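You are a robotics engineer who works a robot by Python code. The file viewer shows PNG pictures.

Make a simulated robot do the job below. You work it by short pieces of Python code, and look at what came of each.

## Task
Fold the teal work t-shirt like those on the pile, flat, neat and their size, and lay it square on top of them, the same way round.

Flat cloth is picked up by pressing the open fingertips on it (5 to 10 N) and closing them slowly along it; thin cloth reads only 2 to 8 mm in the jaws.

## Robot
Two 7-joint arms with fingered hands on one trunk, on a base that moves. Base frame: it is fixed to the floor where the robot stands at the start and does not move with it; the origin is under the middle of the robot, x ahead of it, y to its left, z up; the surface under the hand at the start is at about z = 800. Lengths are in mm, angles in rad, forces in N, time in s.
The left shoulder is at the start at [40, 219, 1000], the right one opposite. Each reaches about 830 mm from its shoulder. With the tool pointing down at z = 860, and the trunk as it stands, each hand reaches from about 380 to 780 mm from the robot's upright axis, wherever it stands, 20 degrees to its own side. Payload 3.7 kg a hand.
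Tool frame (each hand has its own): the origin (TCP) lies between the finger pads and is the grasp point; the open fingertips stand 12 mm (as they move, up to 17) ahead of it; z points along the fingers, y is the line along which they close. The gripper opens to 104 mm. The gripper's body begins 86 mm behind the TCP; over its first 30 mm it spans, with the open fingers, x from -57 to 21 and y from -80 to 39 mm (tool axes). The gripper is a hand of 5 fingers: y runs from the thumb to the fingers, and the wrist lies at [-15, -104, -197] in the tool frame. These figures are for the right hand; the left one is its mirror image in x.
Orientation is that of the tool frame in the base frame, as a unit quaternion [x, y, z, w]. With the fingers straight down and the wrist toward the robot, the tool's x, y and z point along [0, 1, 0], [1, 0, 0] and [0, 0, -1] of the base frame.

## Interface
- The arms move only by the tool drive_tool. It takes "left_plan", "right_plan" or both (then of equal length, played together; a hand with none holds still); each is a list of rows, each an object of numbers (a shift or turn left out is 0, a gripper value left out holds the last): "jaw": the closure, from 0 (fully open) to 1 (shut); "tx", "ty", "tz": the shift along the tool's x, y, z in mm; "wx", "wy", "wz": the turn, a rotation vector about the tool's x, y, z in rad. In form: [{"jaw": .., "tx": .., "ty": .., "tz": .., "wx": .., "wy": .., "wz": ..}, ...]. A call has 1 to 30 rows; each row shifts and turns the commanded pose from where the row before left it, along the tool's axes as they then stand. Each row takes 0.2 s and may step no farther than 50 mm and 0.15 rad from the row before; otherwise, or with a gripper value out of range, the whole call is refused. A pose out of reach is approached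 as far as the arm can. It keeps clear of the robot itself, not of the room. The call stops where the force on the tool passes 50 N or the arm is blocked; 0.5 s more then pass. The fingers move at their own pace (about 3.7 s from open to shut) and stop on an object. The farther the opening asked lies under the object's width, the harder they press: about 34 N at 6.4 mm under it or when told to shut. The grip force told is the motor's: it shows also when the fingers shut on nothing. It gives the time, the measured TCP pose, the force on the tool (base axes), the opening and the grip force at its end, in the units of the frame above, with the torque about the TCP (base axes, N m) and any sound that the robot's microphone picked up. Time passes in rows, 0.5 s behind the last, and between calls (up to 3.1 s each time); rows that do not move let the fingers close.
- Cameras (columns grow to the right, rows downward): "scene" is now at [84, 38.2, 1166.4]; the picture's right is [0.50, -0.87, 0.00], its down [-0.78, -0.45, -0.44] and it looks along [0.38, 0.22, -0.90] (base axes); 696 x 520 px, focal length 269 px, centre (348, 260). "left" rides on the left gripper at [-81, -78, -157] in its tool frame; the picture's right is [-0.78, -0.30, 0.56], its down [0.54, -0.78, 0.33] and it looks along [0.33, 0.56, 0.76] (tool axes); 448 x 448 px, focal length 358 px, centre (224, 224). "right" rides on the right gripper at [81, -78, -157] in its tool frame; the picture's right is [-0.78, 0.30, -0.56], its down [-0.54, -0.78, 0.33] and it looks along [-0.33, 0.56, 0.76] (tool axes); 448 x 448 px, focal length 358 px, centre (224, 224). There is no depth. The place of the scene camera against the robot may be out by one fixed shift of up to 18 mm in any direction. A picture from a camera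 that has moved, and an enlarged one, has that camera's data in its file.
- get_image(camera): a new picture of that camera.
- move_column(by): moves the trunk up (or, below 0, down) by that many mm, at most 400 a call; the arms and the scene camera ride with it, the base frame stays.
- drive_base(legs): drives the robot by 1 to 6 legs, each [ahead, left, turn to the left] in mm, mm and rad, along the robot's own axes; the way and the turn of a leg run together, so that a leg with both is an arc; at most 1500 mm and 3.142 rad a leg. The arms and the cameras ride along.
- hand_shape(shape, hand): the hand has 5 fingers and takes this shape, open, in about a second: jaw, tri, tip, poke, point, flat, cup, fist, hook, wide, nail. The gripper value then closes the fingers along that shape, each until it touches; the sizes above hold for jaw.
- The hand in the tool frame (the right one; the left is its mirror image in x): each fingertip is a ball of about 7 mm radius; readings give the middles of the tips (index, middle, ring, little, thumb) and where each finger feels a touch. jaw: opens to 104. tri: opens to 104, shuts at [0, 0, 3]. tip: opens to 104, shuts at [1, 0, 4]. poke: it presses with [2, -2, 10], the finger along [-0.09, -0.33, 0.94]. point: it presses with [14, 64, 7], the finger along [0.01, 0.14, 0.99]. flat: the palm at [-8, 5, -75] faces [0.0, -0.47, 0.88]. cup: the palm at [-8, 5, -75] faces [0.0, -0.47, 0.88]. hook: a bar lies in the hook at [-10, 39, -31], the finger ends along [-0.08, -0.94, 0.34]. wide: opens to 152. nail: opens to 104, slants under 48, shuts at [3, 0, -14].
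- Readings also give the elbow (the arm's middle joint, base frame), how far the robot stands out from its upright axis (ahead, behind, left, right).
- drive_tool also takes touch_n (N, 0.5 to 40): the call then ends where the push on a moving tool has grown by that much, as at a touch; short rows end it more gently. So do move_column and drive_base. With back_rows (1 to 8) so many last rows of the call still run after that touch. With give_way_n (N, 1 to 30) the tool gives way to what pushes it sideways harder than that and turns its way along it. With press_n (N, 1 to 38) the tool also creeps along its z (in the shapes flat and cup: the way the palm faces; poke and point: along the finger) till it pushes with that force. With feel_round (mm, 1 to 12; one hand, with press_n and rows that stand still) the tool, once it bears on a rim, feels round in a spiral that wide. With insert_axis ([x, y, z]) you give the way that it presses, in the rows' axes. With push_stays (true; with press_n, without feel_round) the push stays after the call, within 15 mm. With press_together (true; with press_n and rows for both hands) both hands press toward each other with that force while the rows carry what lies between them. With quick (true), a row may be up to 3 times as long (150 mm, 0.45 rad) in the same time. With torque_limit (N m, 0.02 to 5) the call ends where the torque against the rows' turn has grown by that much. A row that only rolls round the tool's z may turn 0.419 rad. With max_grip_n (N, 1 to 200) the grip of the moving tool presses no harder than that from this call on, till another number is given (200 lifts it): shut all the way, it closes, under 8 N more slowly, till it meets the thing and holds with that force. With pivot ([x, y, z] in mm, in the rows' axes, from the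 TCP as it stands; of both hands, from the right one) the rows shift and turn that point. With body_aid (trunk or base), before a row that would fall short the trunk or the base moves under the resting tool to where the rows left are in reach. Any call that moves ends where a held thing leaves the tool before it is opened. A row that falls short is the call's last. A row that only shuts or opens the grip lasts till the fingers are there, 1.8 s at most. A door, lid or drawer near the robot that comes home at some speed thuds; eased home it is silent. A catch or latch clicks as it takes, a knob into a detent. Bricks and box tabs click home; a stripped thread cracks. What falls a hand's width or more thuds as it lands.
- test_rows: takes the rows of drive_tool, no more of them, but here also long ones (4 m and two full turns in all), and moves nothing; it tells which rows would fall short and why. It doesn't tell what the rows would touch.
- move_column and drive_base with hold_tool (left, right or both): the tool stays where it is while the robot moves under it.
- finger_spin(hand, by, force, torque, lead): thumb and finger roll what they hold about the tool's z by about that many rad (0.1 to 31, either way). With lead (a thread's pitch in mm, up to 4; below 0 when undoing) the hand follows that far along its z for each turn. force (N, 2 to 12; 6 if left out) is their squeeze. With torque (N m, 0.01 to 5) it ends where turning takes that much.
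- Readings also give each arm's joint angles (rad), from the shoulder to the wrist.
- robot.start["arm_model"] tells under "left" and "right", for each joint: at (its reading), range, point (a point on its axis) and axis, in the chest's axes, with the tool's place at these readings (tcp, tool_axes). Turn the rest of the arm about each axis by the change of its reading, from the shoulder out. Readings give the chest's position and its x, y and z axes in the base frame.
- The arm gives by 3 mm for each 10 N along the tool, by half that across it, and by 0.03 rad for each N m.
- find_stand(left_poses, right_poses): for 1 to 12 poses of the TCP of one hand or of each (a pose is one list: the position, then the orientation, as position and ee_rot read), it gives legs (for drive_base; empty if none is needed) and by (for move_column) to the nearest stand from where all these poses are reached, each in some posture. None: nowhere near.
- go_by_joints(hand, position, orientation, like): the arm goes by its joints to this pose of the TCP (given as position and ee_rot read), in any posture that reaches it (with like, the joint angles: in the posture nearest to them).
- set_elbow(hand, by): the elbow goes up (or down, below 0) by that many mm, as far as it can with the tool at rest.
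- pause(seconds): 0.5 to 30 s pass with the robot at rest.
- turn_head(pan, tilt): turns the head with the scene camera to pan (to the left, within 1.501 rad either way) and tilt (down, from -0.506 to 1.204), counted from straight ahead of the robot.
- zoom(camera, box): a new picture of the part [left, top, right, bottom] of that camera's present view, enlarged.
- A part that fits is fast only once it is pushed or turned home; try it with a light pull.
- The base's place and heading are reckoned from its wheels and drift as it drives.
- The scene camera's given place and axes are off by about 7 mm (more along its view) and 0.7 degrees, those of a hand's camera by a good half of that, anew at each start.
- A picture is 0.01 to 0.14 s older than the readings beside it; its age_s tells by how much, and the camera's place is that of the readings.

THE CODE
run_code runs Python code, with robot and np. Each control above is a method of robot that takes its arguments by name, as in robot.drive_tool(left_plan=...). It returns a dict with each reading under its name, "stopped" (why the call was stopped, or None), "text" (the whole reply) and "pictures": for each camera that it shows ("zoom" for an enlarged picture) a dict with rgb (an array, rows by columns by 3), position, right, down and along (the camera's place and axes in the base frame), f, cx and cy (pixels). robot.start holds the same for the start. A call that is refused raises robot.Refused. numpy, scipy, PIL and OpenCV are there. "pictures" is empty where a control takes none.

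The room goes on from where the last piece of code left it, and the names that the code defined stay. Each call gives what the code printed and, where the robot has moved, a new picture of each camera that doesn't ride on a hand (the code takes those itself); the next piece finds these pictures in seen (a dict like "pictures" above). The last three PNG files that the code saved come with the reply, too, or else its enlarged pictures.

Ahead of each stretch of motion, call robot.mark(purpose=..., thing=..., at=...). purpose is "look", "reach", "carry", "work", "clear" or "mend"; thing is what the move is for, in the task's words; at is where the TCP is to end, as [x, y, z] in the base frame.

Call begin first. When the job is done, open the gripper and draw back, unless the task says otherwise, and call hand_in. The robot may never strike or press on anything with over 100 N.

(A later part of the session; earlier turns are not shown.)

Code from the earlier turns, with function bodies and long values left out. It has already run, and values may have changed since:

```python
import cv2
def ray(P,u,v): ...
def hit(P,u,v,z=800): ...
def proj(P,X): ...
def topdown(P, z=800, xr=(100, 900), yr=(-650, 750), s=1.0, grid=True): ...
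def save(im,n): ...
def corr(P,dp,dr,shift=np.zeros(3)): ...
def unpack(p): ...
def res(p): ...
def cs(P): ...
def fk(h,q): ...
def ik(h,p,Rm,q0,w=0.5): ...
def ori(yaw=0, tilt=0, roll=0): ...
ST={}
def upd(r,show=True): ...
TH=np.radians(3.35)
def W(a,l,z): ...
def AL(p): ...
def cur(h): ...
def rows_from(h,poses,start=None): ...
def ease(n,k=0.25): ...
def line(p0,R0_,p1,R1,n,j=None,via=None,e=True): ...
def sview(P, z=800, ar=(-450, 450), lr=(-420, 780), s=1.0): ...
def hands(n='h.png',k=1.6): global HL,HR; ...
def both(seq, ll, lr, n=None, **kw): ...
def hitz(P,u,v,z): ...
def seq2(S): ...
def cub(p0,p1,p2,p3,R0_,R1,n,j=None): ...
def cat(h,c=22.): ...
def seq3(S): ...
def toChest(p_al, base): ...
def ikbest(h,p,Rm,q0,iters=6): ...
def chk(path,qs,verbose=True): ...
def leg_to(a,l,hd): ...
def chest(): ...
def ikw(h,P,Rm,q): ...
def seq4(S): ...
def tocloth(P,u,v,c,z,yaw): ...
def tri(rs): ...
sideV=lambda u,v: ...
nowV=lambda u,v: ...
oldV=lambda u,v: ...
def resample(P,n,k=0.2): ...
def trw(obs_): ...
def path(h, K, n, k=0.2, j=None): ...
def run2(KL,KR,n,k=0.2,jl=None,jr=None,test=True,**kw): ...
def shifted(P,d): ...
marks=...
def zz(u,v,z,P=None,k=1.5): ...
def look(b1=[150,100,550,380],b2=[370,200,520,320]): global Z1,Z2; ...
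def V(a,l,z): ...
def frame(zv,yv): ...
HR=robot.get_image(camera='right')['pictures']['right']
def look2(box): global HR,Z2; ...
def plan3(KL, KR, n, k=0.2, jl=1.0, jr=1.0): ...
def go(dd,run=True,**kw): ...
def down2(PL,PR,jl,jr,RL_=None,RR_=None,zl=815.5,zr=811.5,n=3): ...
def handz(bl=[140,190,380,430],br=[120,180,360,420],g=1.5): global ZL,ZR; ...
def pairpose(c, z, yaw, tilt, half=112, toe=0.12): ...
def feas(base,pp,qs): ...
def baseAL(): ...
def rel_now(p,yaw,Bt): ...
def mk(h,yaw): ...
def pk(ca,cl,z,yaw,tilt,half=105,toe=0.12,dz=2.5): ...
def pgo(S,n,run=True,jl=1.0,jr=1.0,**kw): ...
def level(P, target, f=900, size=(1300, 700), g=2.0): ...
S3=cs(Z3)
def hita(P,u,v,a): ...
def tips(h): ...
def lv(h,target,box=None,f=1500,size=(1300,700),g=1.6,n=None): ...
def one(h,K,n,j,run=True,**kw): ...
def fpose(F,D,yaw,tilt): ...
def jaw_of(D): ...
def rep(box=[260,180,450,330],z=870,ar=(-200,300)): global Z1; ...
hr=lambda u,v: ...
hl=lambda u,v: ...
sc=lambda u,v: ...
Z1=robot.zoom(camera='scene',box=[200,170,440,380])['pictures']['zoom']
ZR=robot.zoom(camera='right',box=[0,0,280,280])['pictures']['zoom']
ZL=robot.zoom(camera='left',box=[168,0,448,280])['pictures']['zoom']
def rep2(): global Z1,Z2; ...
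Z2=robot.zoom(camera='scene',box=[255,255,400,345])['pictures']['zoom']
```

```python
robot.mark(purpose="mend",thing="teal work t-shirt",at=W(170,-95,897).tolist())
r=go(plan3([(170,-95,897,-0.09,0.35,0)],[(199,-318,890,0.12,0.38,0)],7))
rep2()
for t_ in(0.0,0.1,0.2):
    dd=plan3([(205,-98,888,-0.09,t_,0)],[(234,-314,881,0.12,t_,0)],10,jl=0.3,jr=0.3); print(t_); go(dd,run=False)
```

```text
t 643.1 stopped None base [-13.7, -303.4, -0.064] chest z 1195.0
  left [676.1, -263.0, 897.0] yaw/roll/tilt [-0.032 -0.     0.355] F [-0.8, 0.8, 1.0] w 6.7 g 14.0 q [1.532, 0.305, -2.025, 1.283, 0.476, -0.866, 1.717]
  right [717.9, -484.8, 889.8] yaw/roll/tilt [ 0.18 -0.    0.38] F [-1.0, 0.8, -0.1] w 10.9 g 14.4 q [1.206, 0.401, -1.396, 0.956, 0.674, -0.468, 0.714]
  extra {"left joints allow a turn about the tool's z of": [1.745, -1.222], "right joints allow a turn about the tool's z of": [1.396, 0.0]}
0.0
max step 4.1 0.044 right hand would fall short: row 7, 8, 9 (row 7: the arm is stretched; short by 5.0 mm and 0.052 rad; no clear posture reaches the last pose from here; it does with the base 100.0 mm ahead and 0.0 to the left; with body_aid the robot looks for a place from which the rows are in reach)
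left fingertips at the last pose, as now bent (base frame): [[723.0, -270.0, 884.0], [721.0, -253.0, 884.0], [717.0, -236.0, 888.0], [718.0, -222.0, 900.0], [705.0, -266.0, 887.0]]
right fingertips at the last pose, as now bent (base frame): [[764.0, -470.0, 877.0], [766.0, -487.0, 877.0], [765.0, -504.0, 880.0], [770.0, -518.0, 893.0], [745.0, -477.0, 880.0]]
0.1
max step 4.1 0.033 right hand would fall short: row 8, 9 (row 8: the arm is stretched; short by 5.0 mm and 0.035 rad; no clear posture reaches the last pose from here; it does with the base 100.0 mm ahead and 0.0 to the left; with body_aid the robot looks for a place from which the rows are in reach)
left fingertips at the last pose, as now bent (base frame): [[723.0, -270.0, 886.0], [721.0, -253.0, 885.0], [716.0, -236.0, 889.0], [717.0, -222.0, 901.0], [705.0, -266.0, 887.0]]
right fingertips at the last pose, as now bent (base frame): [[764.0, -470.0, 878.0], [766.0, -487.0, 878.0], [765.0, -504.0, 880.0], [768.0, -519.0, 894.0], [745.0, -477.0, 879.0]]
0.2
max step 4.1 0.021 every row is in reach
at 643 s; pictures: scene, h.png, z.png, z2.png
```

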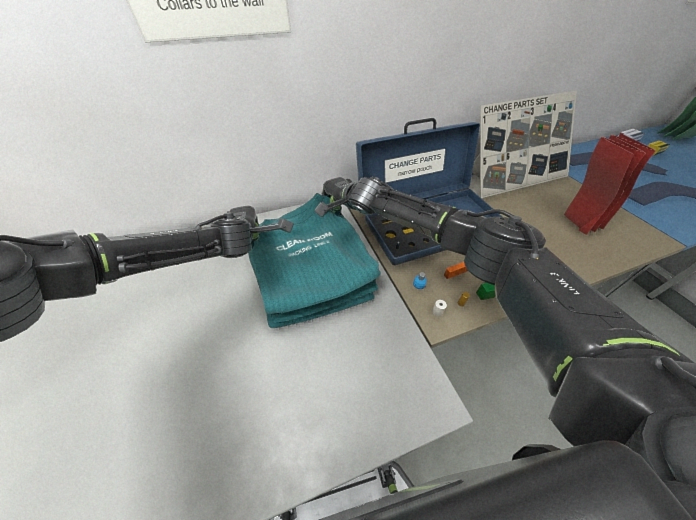

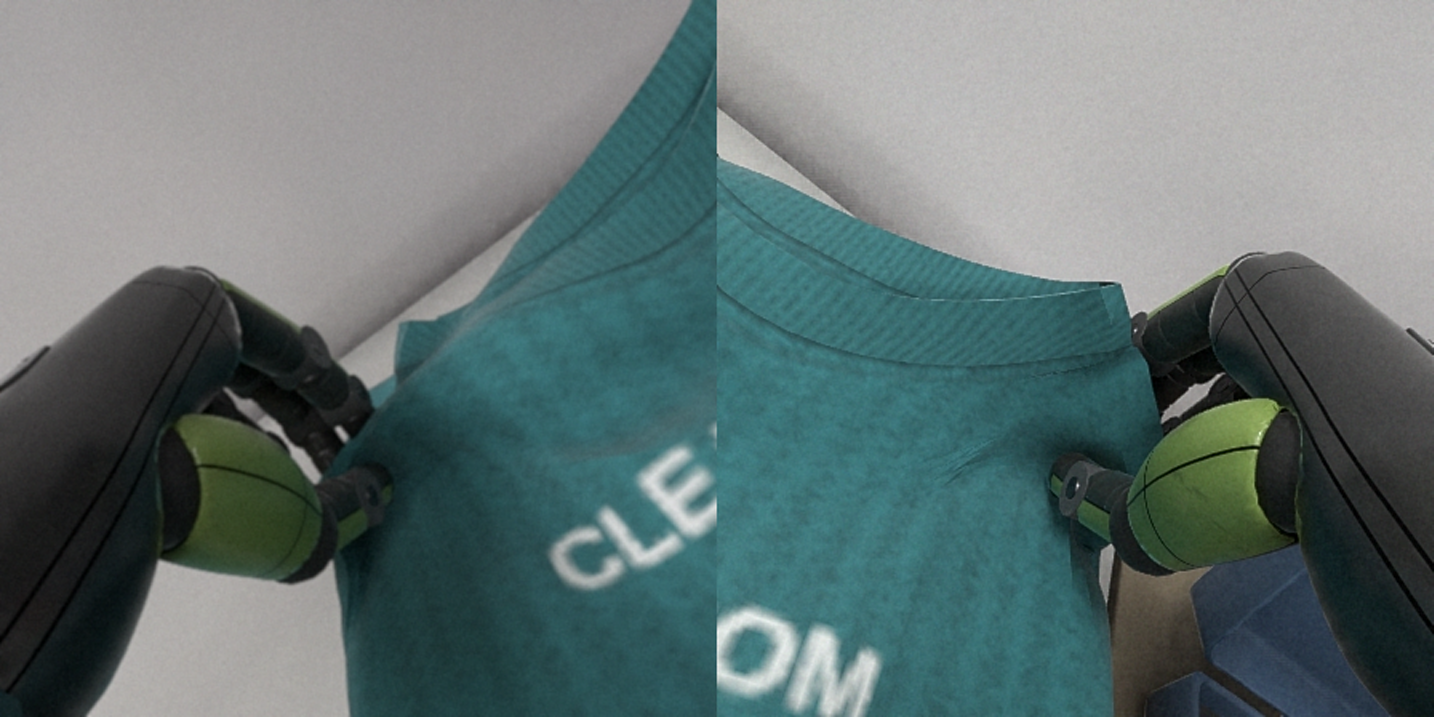

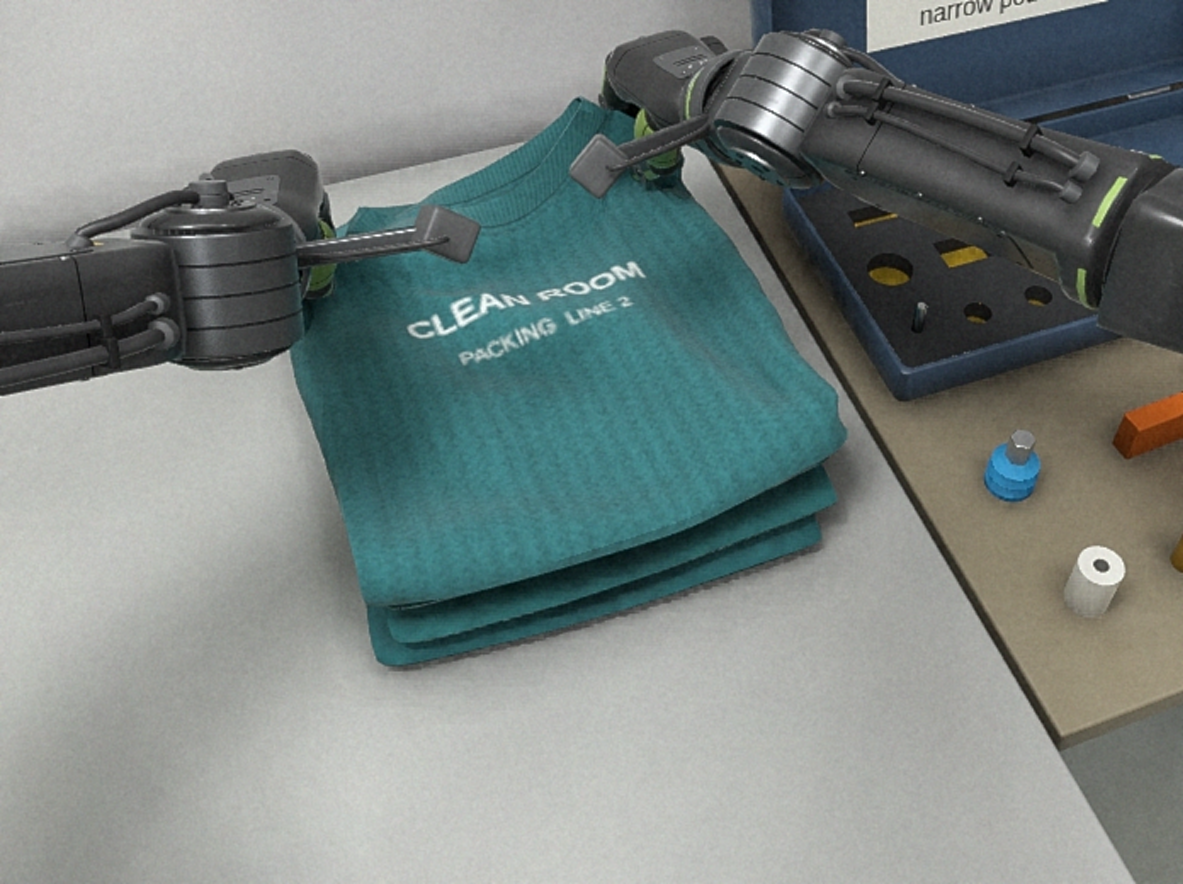

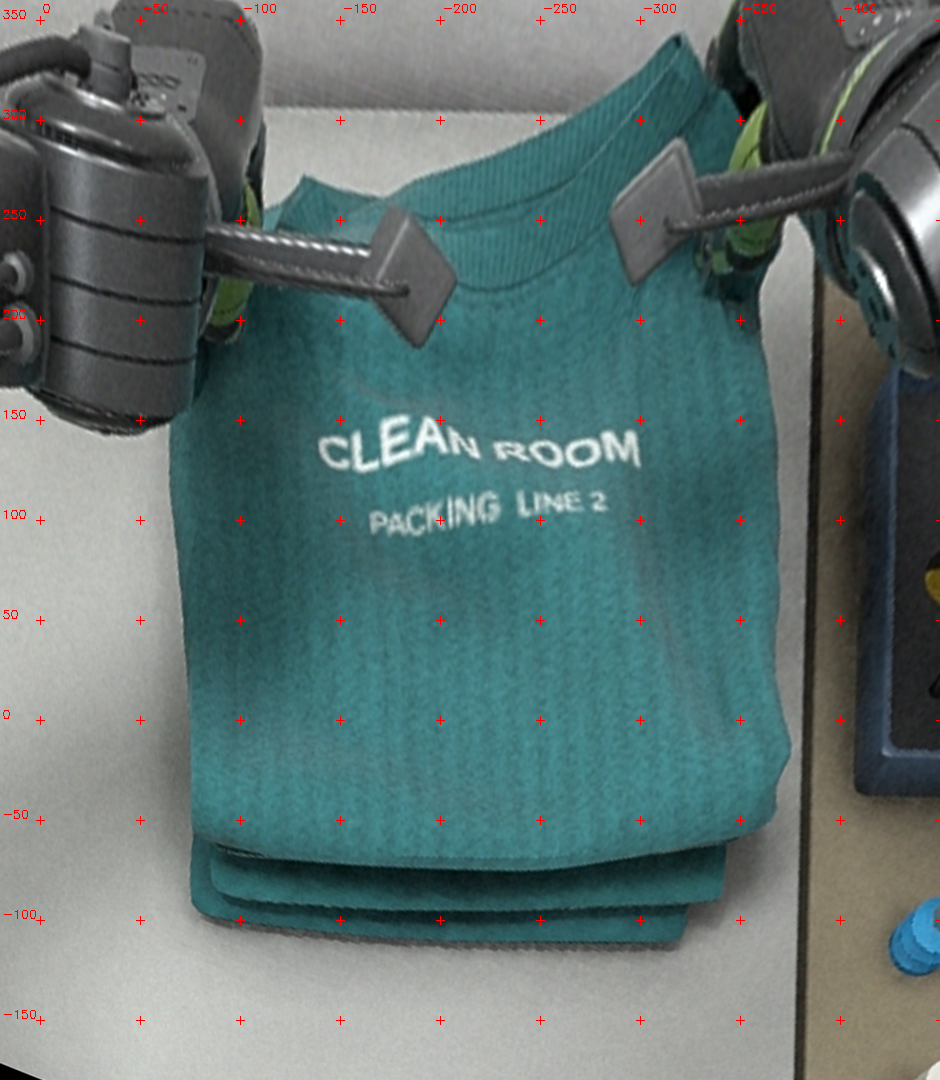

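```python
robot.mark(purpose="clear",thing="teal work t-shirt",at=W(200,-98,960).tolist())
n=12; Lp=[];Rp=[]
for i in range(1,n+1):
    s=i/n; s2=min(1,s*2)
    Lp.append((W(170+33*s,-95-3*s,897-10*s2),ori(TH-0.09,0.355-0.27*min(1,s*1.4),0),0.935-0.635*s))
    Rp.append((W(199+27*s,-318+3*s,890-9*s2),ori(TH+0.12,0.38-0.18*min(1,s*1.4),0),0.895-0.515*s))
for s in(0.08,0.25,0.5,0.75,0.93,1.0):
    Lp.append((W(203,-98+25*s*s,887+85*s),ori(TH-0.09,0.085+0.1*s,0),0.3)); Rp.append((W(226-8*s,-315-22*s*s,881+90*s),ori(TH+0.12,0.2,0),0.38))
r=go(dict(left_plan=rows_from('left',Lp),right_plan=rows_from('right',Rp)))
rep2()
```

```text
t 647.8 stopped None base [-13.7, -303.4, -0.064] chest z 1196.5
  left [707.3, -239.5, 972.3] yaw/roll/tilt [-0.024 -0.001  0.184] F [-0.3, 0.9, 0.6] w 70.6 g 0.0 q [1.689, 0.293, -1.988, 1.089, 1.056, -0.801, 1.204]
  right [736.2, -501.8, 970.4] yaw/roll/tilt [ 0.174 -0.     0.196] F [-0.7, 0.1, -0.1] w 65.0 g 0.0 q [1.431, 0.305, -1.412, 0.714, 1.21, -0.716, 0.248]
  extra {"left joints allow a turn about the tool's z of": [0.524, -1.047], "right joints allow a turn about the tool's z of": [0.873, -0.175]}
at 648 s; pictures: scene, h.png, z.png, z2.png
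```

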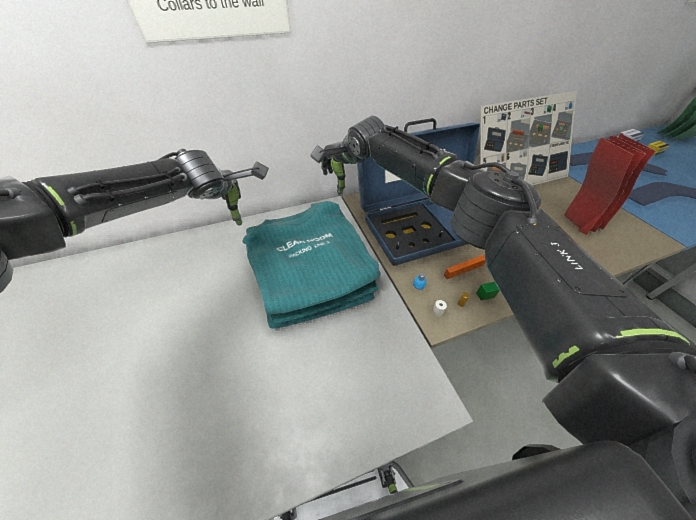

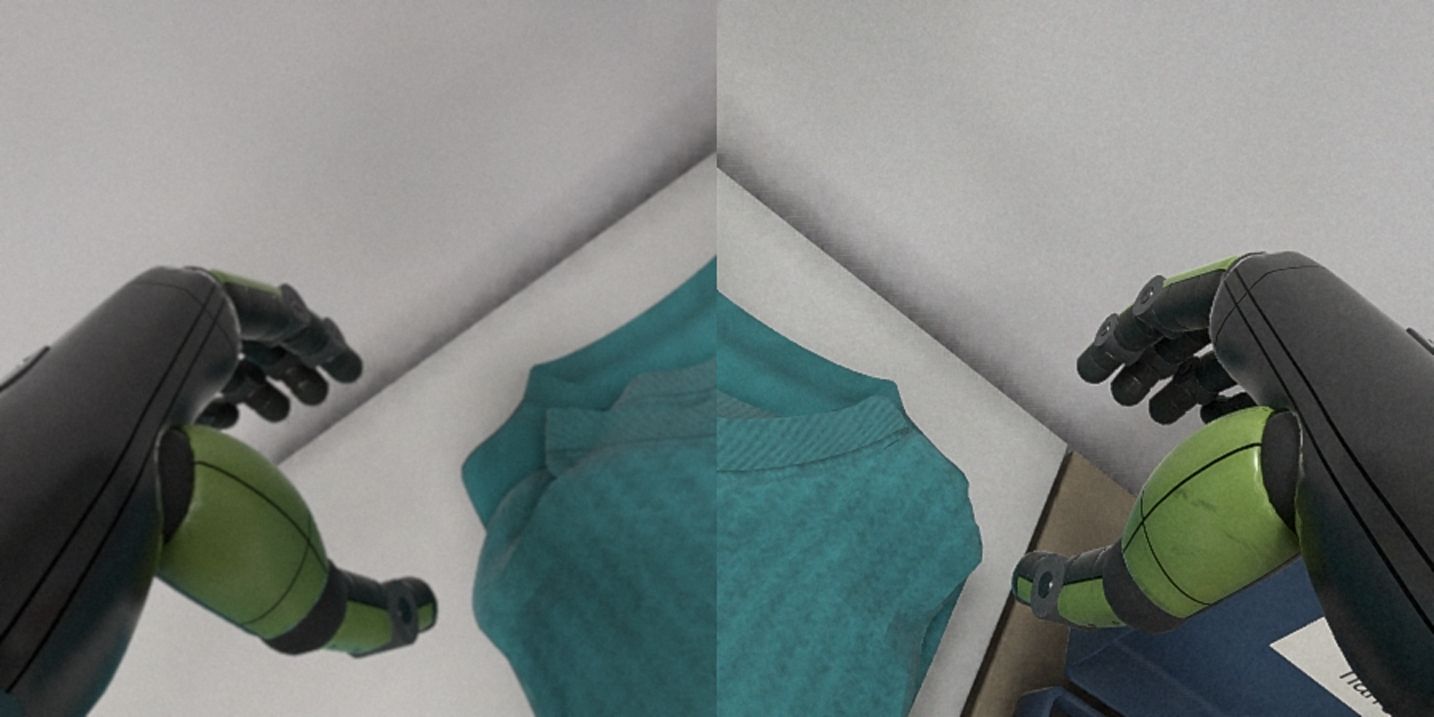

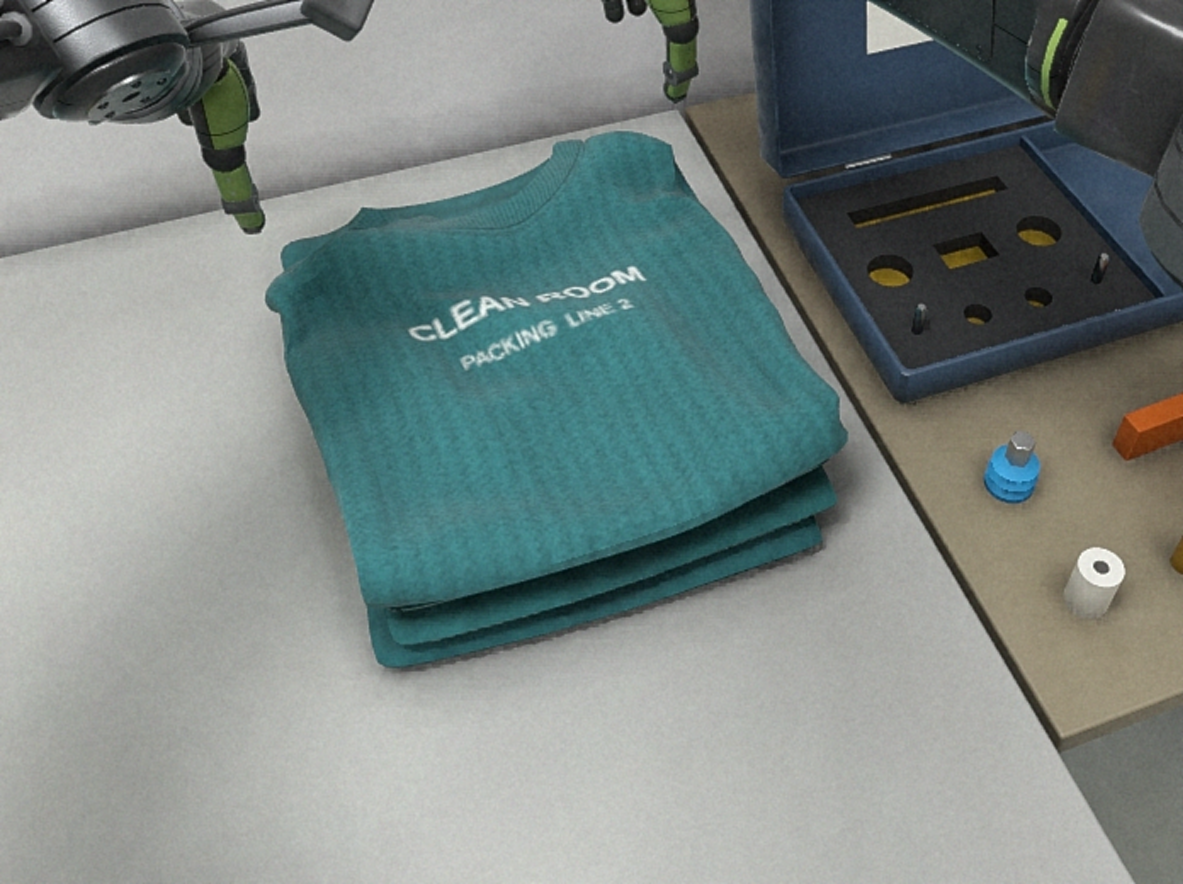

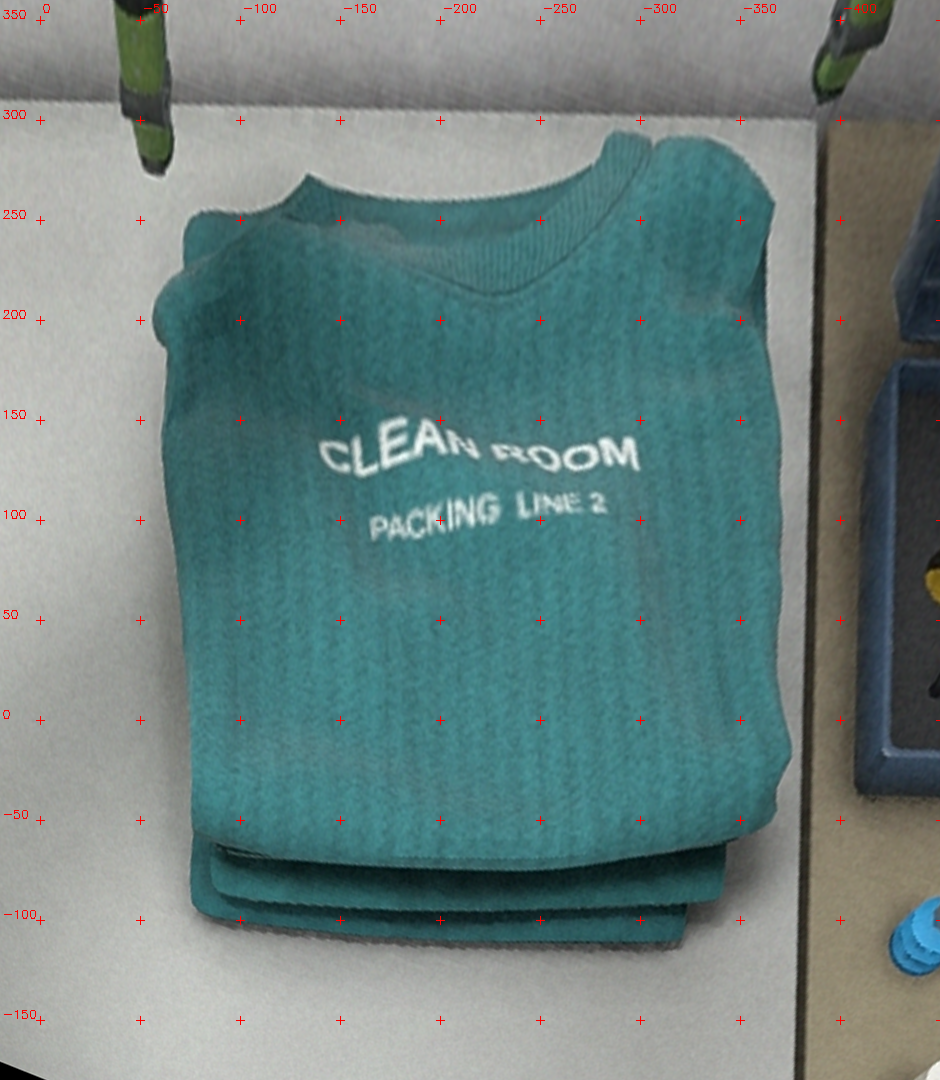

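```python
ZL=robot.zoom(camera='left',box=[268,210,448,390])['pictures']['zoom']
ZR=robot.zoom(camera='right',box=[10,220,210,420])['pictures']['zoom']
save(cv2.resize(np.clip(np.hstack([ZL['rgb'],ZR['rgb']]).astype(float)*1.6,0,255).astype(np.uint8),None,fx=1.8,fy=1.8,interpolation=cv2.INTER_CUBIC),'h.png')
Z2=robot.zoom(camera='scene',box=[235,185,365,280])['pictures']['zoom']; save(cv2.resize(np.clip(Z2['rgb']*1.5,0,255).astype(np.uint8),None,fx=2,fy=2,interpolation=cv2.INTER_CUBIC),'z.png')
```

```text
at 648 s; pictures: h.png, z.png
```

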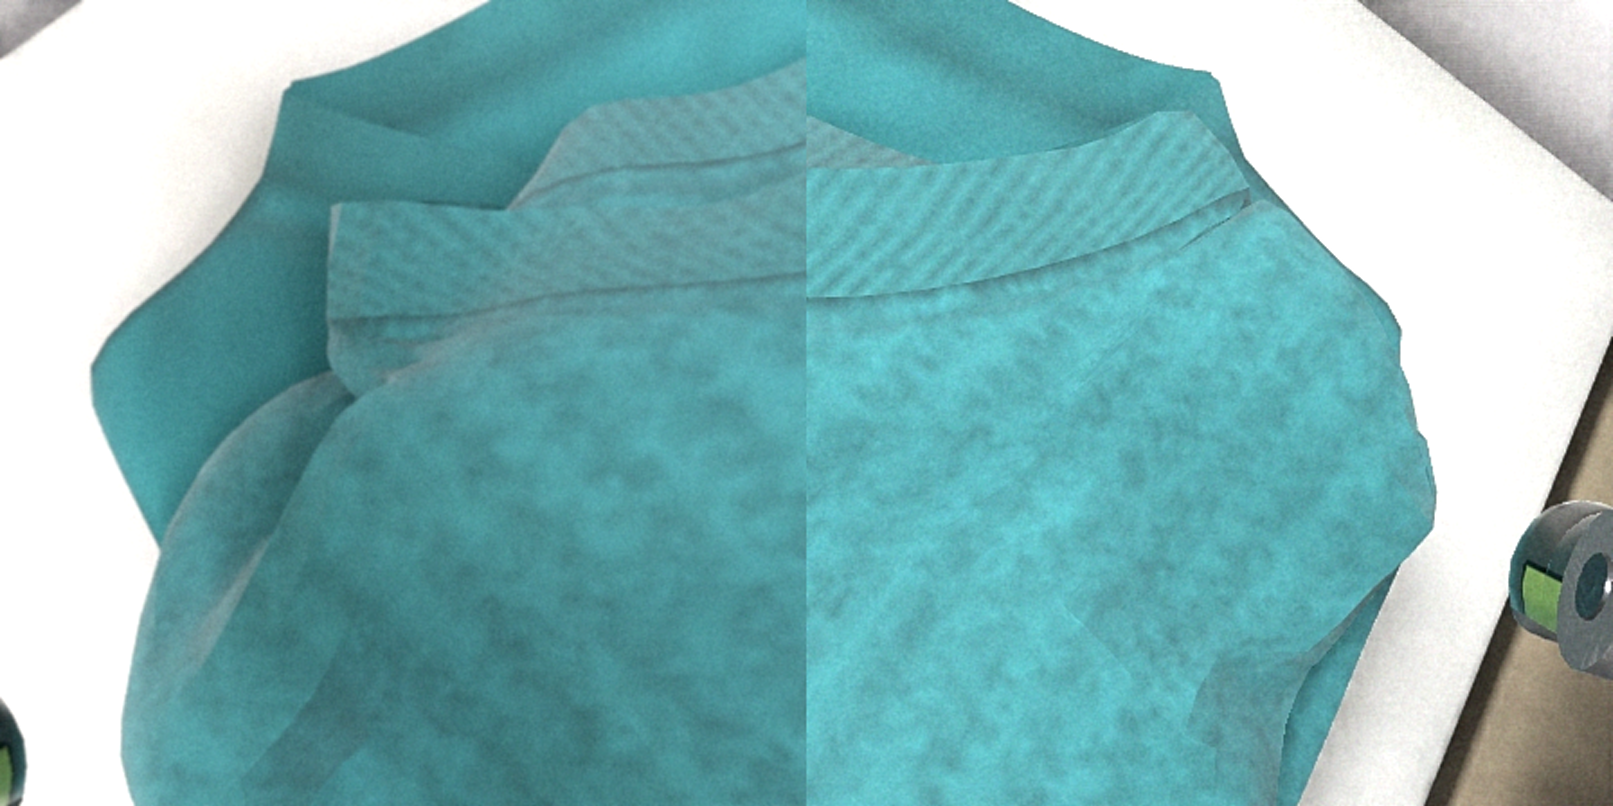

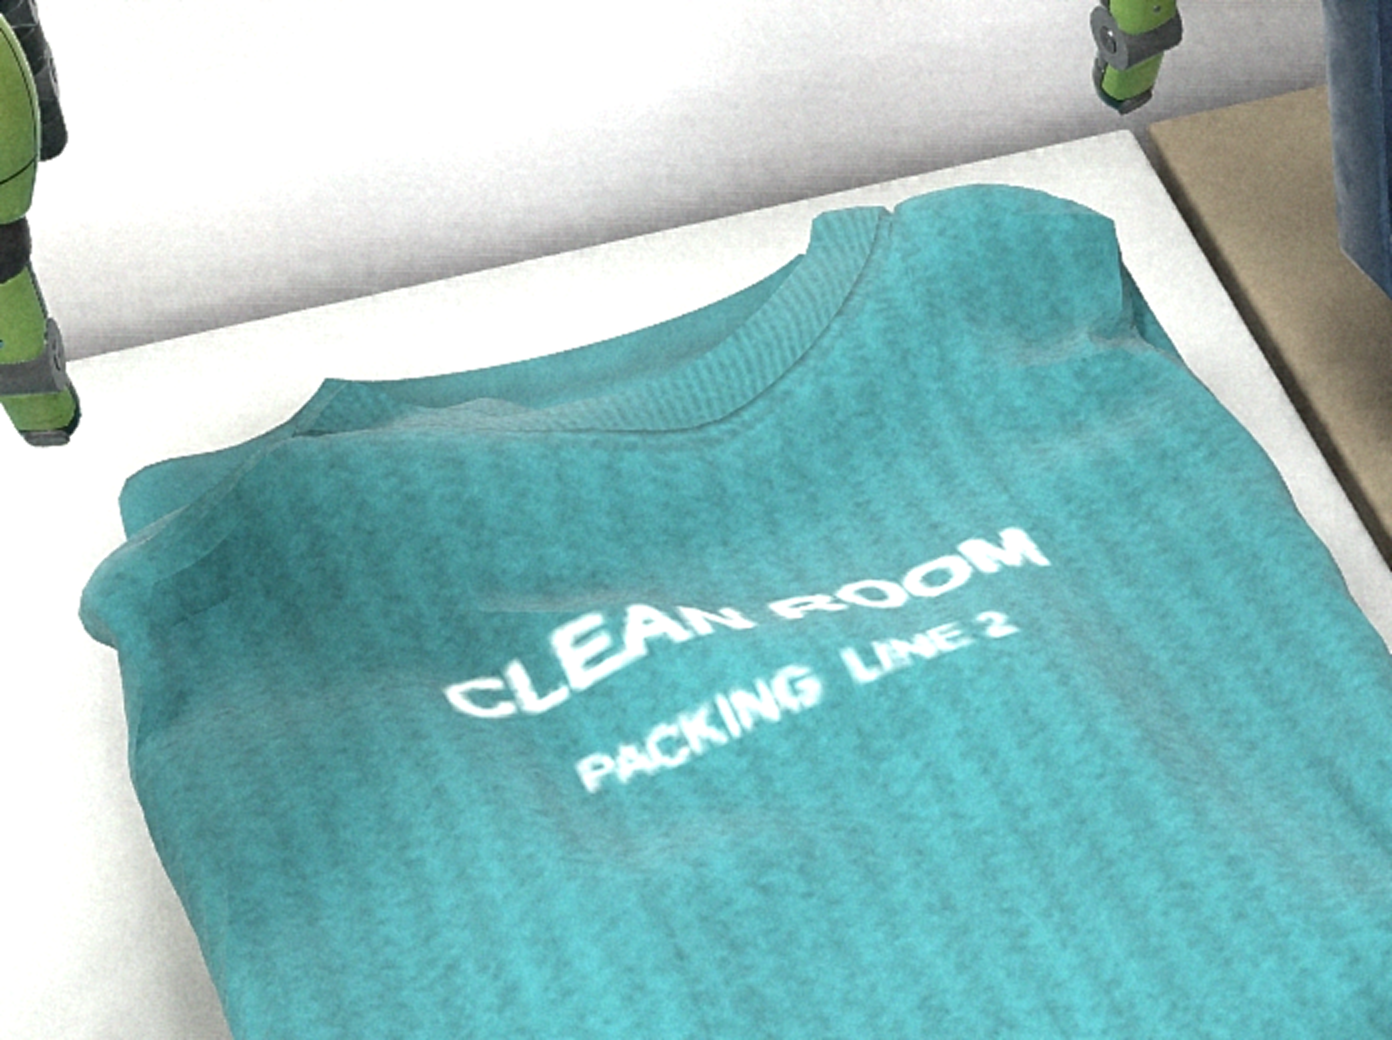

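```python
C2=cs(Z2); sc=lambda u,v:(C2,u/2,v/2); zl=lambda u,v:(ZL,u/1.8,v/1.8); zr=lambda u,v:(ZR,(u-806)/1.8,v/1.8)
print('R corner',trw([zr(1432,520),sc(1114,220)]))
print('R neck seam',trw([zr(1250,197),sc(890,212)]))
print('R neck tip',trw([zr(1185,112),sc(820,212)]))
print('R hump',trw([zr(1398,325),sc(990,184)]))
print('pile L neck',trw([zl(292,82),sc(327,379)]),'pile L sh',trw([zl(93,370),sc(124,482)]))
print('L bulge',trw([zl(122,740),sc(82,610)]))
print('L neck tip',[hitz(ZL,335/1.8,205/1.8,z) for z in(860,875,890)])
print('back collar',trw([zl(592,106),sc(490,399)]))
print(AL(ZL['position']),ZL['position'][2],AL(ZR['position']),ZR['position'][2])
```

```text
R corner (array([ 213., -351.,  891.]), [1, 1])
R neck seam (array([ 247., -296.,  886.]), [0, 0])
R neck tip (array([ 253., -278.,  887.]), [0, 0])
R hump (array([ 237., -326.,  895.]), [2, 2])
pile L neck (array([ 299., -131.,  835.]), [3, 3]) pile L sh (array([256., -70., 852.]), [3, 3])
L bulge (array([185., -56., 873.]), [4, 4])
L neck tip [array([ 254., -123.,  860.]), array([ 244., -124.,  875.]), array([ 234., -126.,  890.])]
back collar (array([ 245., -171.,  856.]), [4, 4])
[  91.583 -144.999] 1113.4 [ 100.744 -267.444] 1110.0
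at 648 s; pictures: none, as the robot has not moved
```

```python
qs={h:np.array(ST[h+'_joint angles']) for h in('left','right')}
def pp(L,R): return {'left':(L[:3],ori(L[3],L[4])),'right':(R[:3],ori(R[3],R[4]))}
poses={'pinch':pp((194,-92,881,-0.09,-0.05),(226,-322,873,0.12,-0.03)),
'top':pp((275,-90,945,-0.09,0.6),(297,-320,938,0.12,0.6)),
'down':pp((255,-90,885,-0.09,0.5),(275,-320,878,0.12,0.5)),
'nose':pp((25,-100,878,-0.12,0.7),(25,-335,871,0.12,0.7)),
'end':pp((-70,-100,880,-0.12,0.7),(-70,-335,873,0.12,0.7))}
for base in[(-520,-95,-0.122,1196),(-500,-88,-0.06,1196),(-500,-88,-0.06,1150),(-500,-88,-0.02,1150)]:
    print(base)
    for k_,v in poses.items():
        o=feas(base,v,qs)
        print('  ',k_,[(h,np.round(o[h][1],1).tolist(),np.round(o[h][2],2).tolist(),round(float(o[h][0][3]),2)) for h in o])
print({k:v for k,v in ST.items() if 'stand' in k or 'ahead' in k})
```

```text
(-520, -95, -0.122, 1196)
   pinch [('left', 0.0, 0.48, 0.58), ('right', 29.2, 0.1, 0.13)]
   top [('left', 0.0, 0.58, 0.77), ('right', 18.3, 0.1, 0.13)]
   down [('left', 0.0, 0.56, 0.73), ('right', 19.1, 0.1, 0.13)]
   nose [('left', 0.0, 0.68, 1.84), ('right', 0.0, 0.72, 1.8)]
   end [('left', 0.0, 0.43, 2.08), ('right', 0.0, 0.42, 2.1)]
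(-500, -88, -0.06, 1196)
   pinch [('left', 0.0, 0.42, 0.62), ('right', 4.5, 0.1, 0.14)]
   top [('left', 0.0, 0.52, 0.8), ('right', 0.0, 0.51, 0.54)]
   down [('left', 0.0, 0.49, 0.76), ('right', 0.0, 0.48, 0.51)]
   nose [('left', 0.0, 0.68, 1.83), ('right', 0.0, 0.61, 1.91)]
   end [('left', 0.0, 0.44, 2.07), ('right', 0.0, 0.33, 2.18)]
(-500, -88, -0.06, 1150)
   pinch [('left', 0.0, 0.46, 0.71), ('right', 0.0, 0.24, 0.27)]
   top [('left', 0.0, 0.56, 0.9), ('right', 0.0, 0.65, 0.68)]
   down [('left', 0.0, 0.55, 0.89), ('right', 0.0, 0.66, 0.7)]
   nose [('left', 0.0, 0.57, 1.94), ('right', 0.0, 0.5, 2.02)]
   end [('left', 0.0, 0.33, 2.19), ('right', 0.0, 0.21, 2.3)]
(-500, -88, -0.02, 1150)
   pinch [('left', 0.0, 0.37, 0.6), ('right', 0.0, 0.46, 0.5)]
   top [('left', 0.0, 0.48, 0.82), ('right', 0.0, 0.74, 0.78)]
   down [('left', 0.0, 0.47, 0.81), ('right', 0.0, 0.76, 0.79)]
   nose [('left', 0.0, 0.6, 1.91), ('right', 0.0, 0.47, 2.05)]
   end [('left', 0.0, 0.35, 2.16), ('right', 0.0, 0.19, 2.33)]
{'stands out': [830.0, 320.0, 370.0, 360.0]}
at 648 s; pictures: none, as the robot has not moved
```

```python
robot.mark(purpose="mend",thing="teal work t-shirt",at=W(194,-92,881).tolist())
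r=upd(robot.drive_base(legs=[leg_to(-501,-88,-0.035)],hold_tool='both'))
r=upd(robot.move_column(by=-35))
print(baseAL())
r=go(plan3([(196,-92,918,-0.09,-0.05,0)],[(226,-322,918,0.12,-0.03,0)],6,jl=0.44,jr=0.44))
hands()
Z1=robot.zoom(camera='scene',box=[220,160,460,370])['pictures']['zoom']; save(cv2.resize(Z1['rgb'],None,fx=1.7,fy=1.7,interpolation=cv2.INTER_CUBIC),'z.png')
save(np.hstack([marks('left',HL,875,(110,310),(-180,-20),s=4),marks('right',HR,875,(110,310),(-400,-240),s=4)]),'z2.png')
```

```text
t 649.5 stopped None base [4.3, -294.8, 0.019] chest z 1194.9
  left [706.8, -240.7, 972.3] yaw/roll/tilt [-0.025  0.007  0.183] F [-0.2, 0.9, 0.7] w 70.6 g 0.1 q [1.688, 0.168, -1.979, 1.059, 1.07, -0.813, 1.201]
  right [735.6, -503.8, 970.5] yaw/roll/tilt [0.174 0.004 0.198] F [-0.6, 0.3, 0.0] w 65.0 g 0.1 q [1.429, 0.578, -1.463, 1.049, 1.105, -0.745, 0.473]
t 650.6 stopped None base [4.2, -294.8, 0.019] chest z 1159.1
  left [706.7, -240.4, 937.8] yaw/roll/tilt [-0.023  0.008  0.181] F [-0.3, 0.8, 0.8] w 70.6 g 0.1 q [1.693, 0.166, -1.986, 1.058, 1.079, -0.812, 1.199]
  right [735.5, -503.8, 937.0] yaw/roll/tilt [0.174 0.004 0.198] F [-0.4, 0.3, 0.2] w 65.0 g 0.0 q [1.433, 0.578, -1.463, 1.047, 1.108, -0.747, 0.469]
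[-501.555  -87.241   -0.039]
t 652.7 stopped None base [4.2, -294.8, 0.019] chest z 1159.0
  left [701.5, -257.9, 917.9] yaw/roll/tilt [-0.032 -0.004 -0.051] F [-0.1, 0.6, 0.5] w 57.1 g 0.1 q [1.602, 0.01, -1.855, 0.689, 1.408, -0.941, 0.763]
  right [745.0, -486.1, 916.8] yaw/roll/tilt [ 0.181 -0.002 -0.027] F [-0.4, 0.5, -0.1] w 58.6 g 0.0 q [1.464, 0.295, -1.414, 0.557, 1.335, -0.932, 0.12]
  extra {"left joints allow a turn about the tool's z of": [0.524, -0.524], "right joints allow a turn about the tool's z of": [0.698, -0.175]}
at 653 s; pictures: scene, h.png, z.png, z2.png
```

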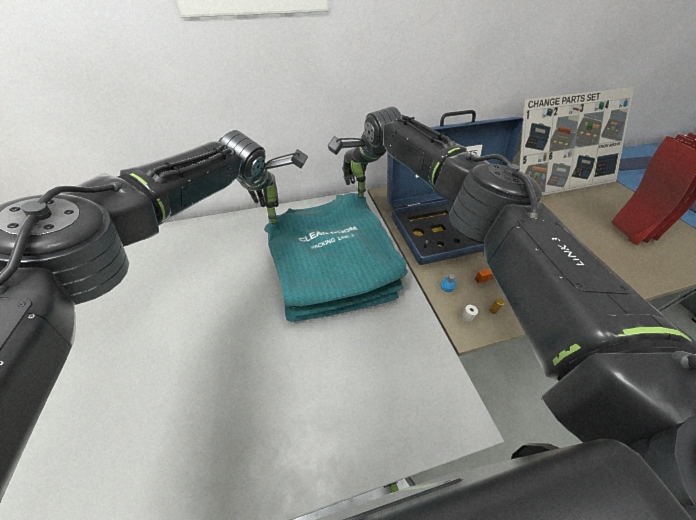

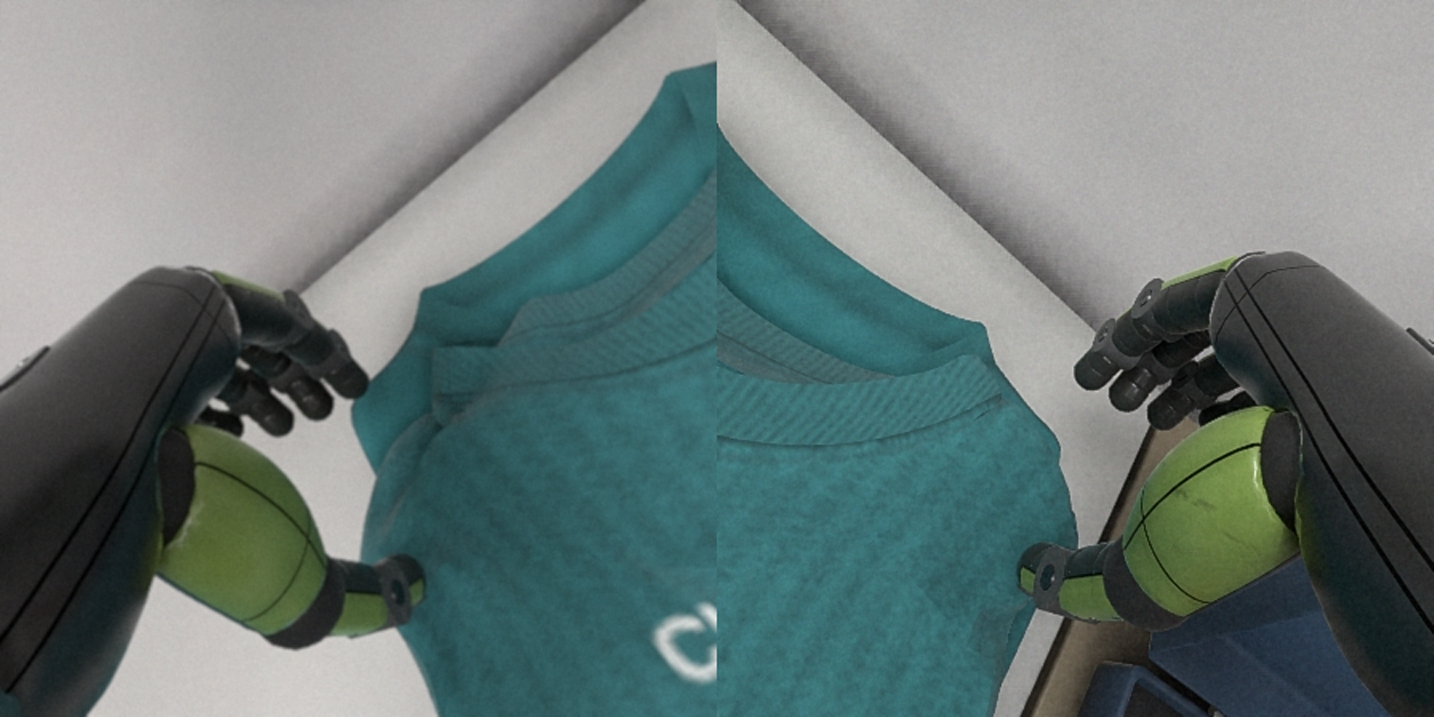

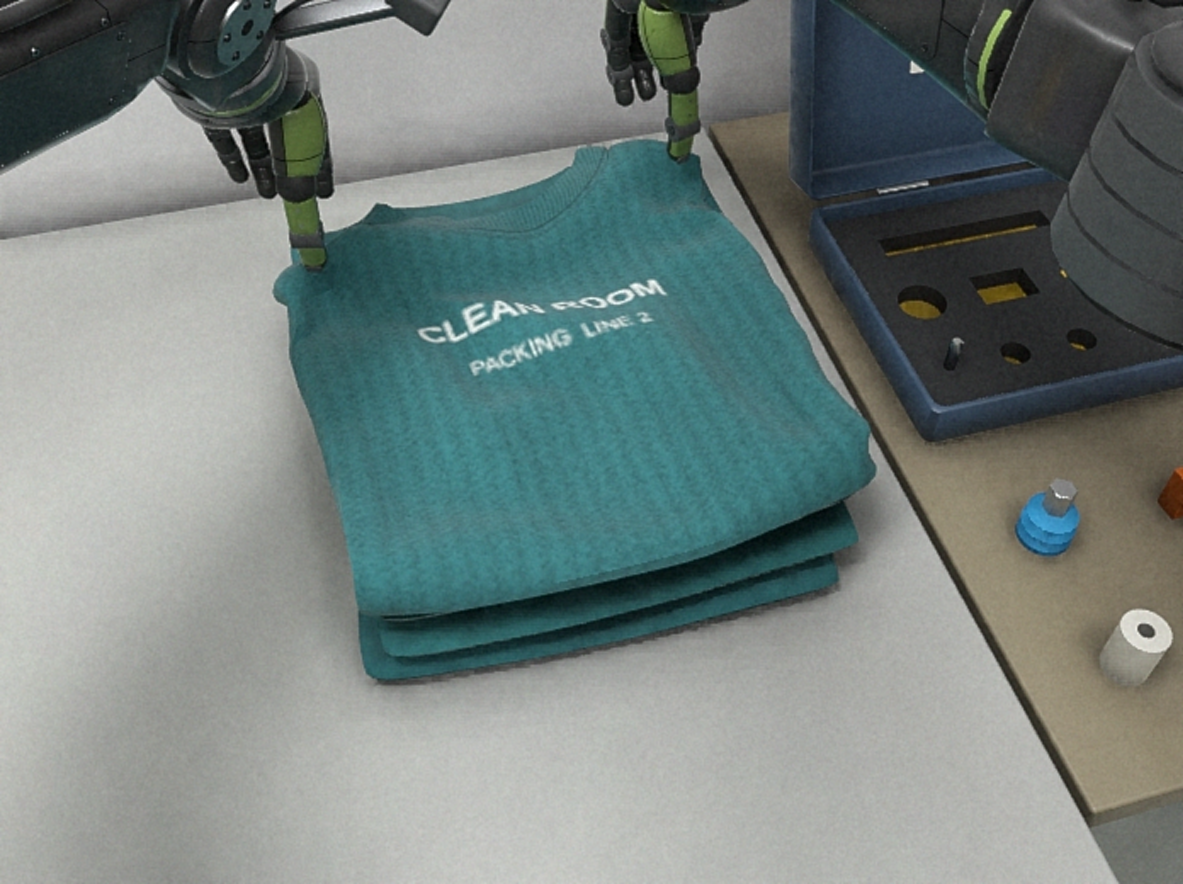

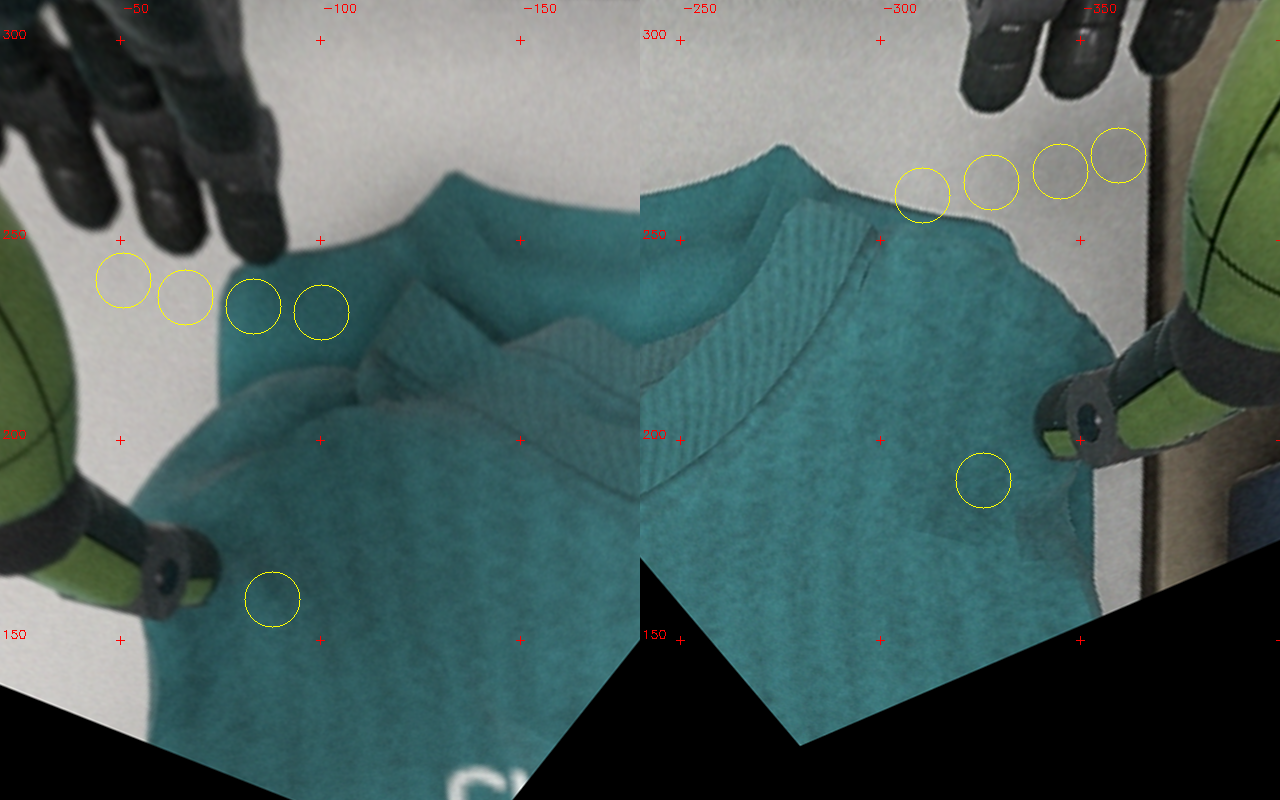

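```python
r=go(plan3([(195,-92,881,-0.09,-0.05,0)],[(227,-321,874,0.12,-0.03,0)],5,jl=0.44,jr=0.44))
pL,RL=cur('left'); pR,RR=cur('right')
n=11; Lp=[];Rp=[]
for i in range(1,n+2):
    s=min(i/n,1); jj=min(1.0,0.44+0.56*s)
    Lp.append((pL+[0,0,2*s],RL,jj)); Rp.append((pR+[0,0,2*s],RR,jj))
r=go(dict(left_plan=rows_from('left',Lp),right_plan=rows_from('right',Rp)),max_grip_n=14)
hands('h0.png')
if min(ST['left_grip_width'],ST['right_grip_width'])>5:
    robot.mark(purpose="mend",thing="teal work t-shirt",at=W(272,-90,945).tolist())
    r=go(plan3([(203,-92,915,-0.09,0.1,0),(232,-91,943,-0.09,0.35,0),(274,-89,943,-0.09,0.55,0)],[(233,-321,908,0.12,0.12,0),(259,-320,936,0.12,0.37,0),(297,-318,936,0.12,0.58,0)],14))
def rep2(box=[220,150,460,360]):
    global Z1,Z2
    hands()
    Z1=robot.zoom(camera='scene',box=box)['pictures']['zoom']; save(cv2.resize(Z1['rgb'],None,fx=1.7,fy=1.7,interpolation=cv2.INTER_CUBIC),'z.png')
    save(sview(cs(Z1),z=855,ar=(-180,360),lr=(-450,20),s=2.0),'z2.png')
rep2()
```

```text
t 654.2 stopped None base [4.3, -294.8, 0.019] chest z 1159.0
  left [699.8, -259.5, 881.1] yaw/roll/tilt [-0.032 -0.004 -0.051] F [0.0, 0.7, 1.4] w 57.1 g 0.0 q [1.532, -0.005, -1.861, 0.656, 1.368, -0.892, 0.775]
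  right [745.5, -486.3, 874.2] yaw/roll/tilt [ 0.18  -0.002 -0.03 ] F [-0.3, 0.6, 1.3] w 58.4 g 0.1 q [1.395, 0.248, -1.388, 0.457, 1.335, -0.86, 0.059]
  extra {"left joints allow a turn about the tool's z of": [0.524, -0.349], "right joints allow a turn about the tool's z of": [0.698, 0.0]}
t 659.4 stopped None base [4.2, -294.8, 0.019] chest z 1159.0
  left [699.9, -258.5, 882.8] yaw/roll/tilt [-0.034  0.008 -0.051] F [-0.6, 0.5, 1.1] w 12.5 g 13.9 q [1.536, -0.009, -1.862, 0.654, 1.365, -0.899, 0.773]
  right [744.8, -486.1, 875.9] yaw/roll/tilt [ 0.18  -0.002 -0.03 ] F [-1.1, 0.6, 0.9] w 14.7 g 14.2 q [1.396, 0.253, -1.389, 0.471, 1.33, -0.864, 0.07]
  extra {"left joints allow a turn about the tool's z of": [0.524, -0.349], "right joints allow a turn about the tool's z of": [0.698, 0.0]}
t 663.0 stopped None base [4.2, -294.8, 0.019] chest z 1161.4
  left [777.2, -251.0, 943.2] yaw/roll/tilt [-0.028 -0.005  0.555] F [-1.2, 0.8, 0.5] w 7.2 g 14.0 q [1.566, 0.07, -2.03, 0.852, 0.466, -0.634, 1.667]
  right [815.6, -478.5, 935.3] yaw/roll/tilt [ 0.174 -0.002  0.579] F [-1.2, 0.6, -0.6] w 9.4 g 14.0 q [1.306, 0.393, -1.381, 0.733, 0.691, -0.278, 0.691]
  extra {"left joints allow a turn about the tool's z of": [0.698, -0.698], "right joints allow a turn about the tool's z of": [1.047, 0.0]}
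at 664 s; pictures: scene, h.png, z.png, z2.png
```

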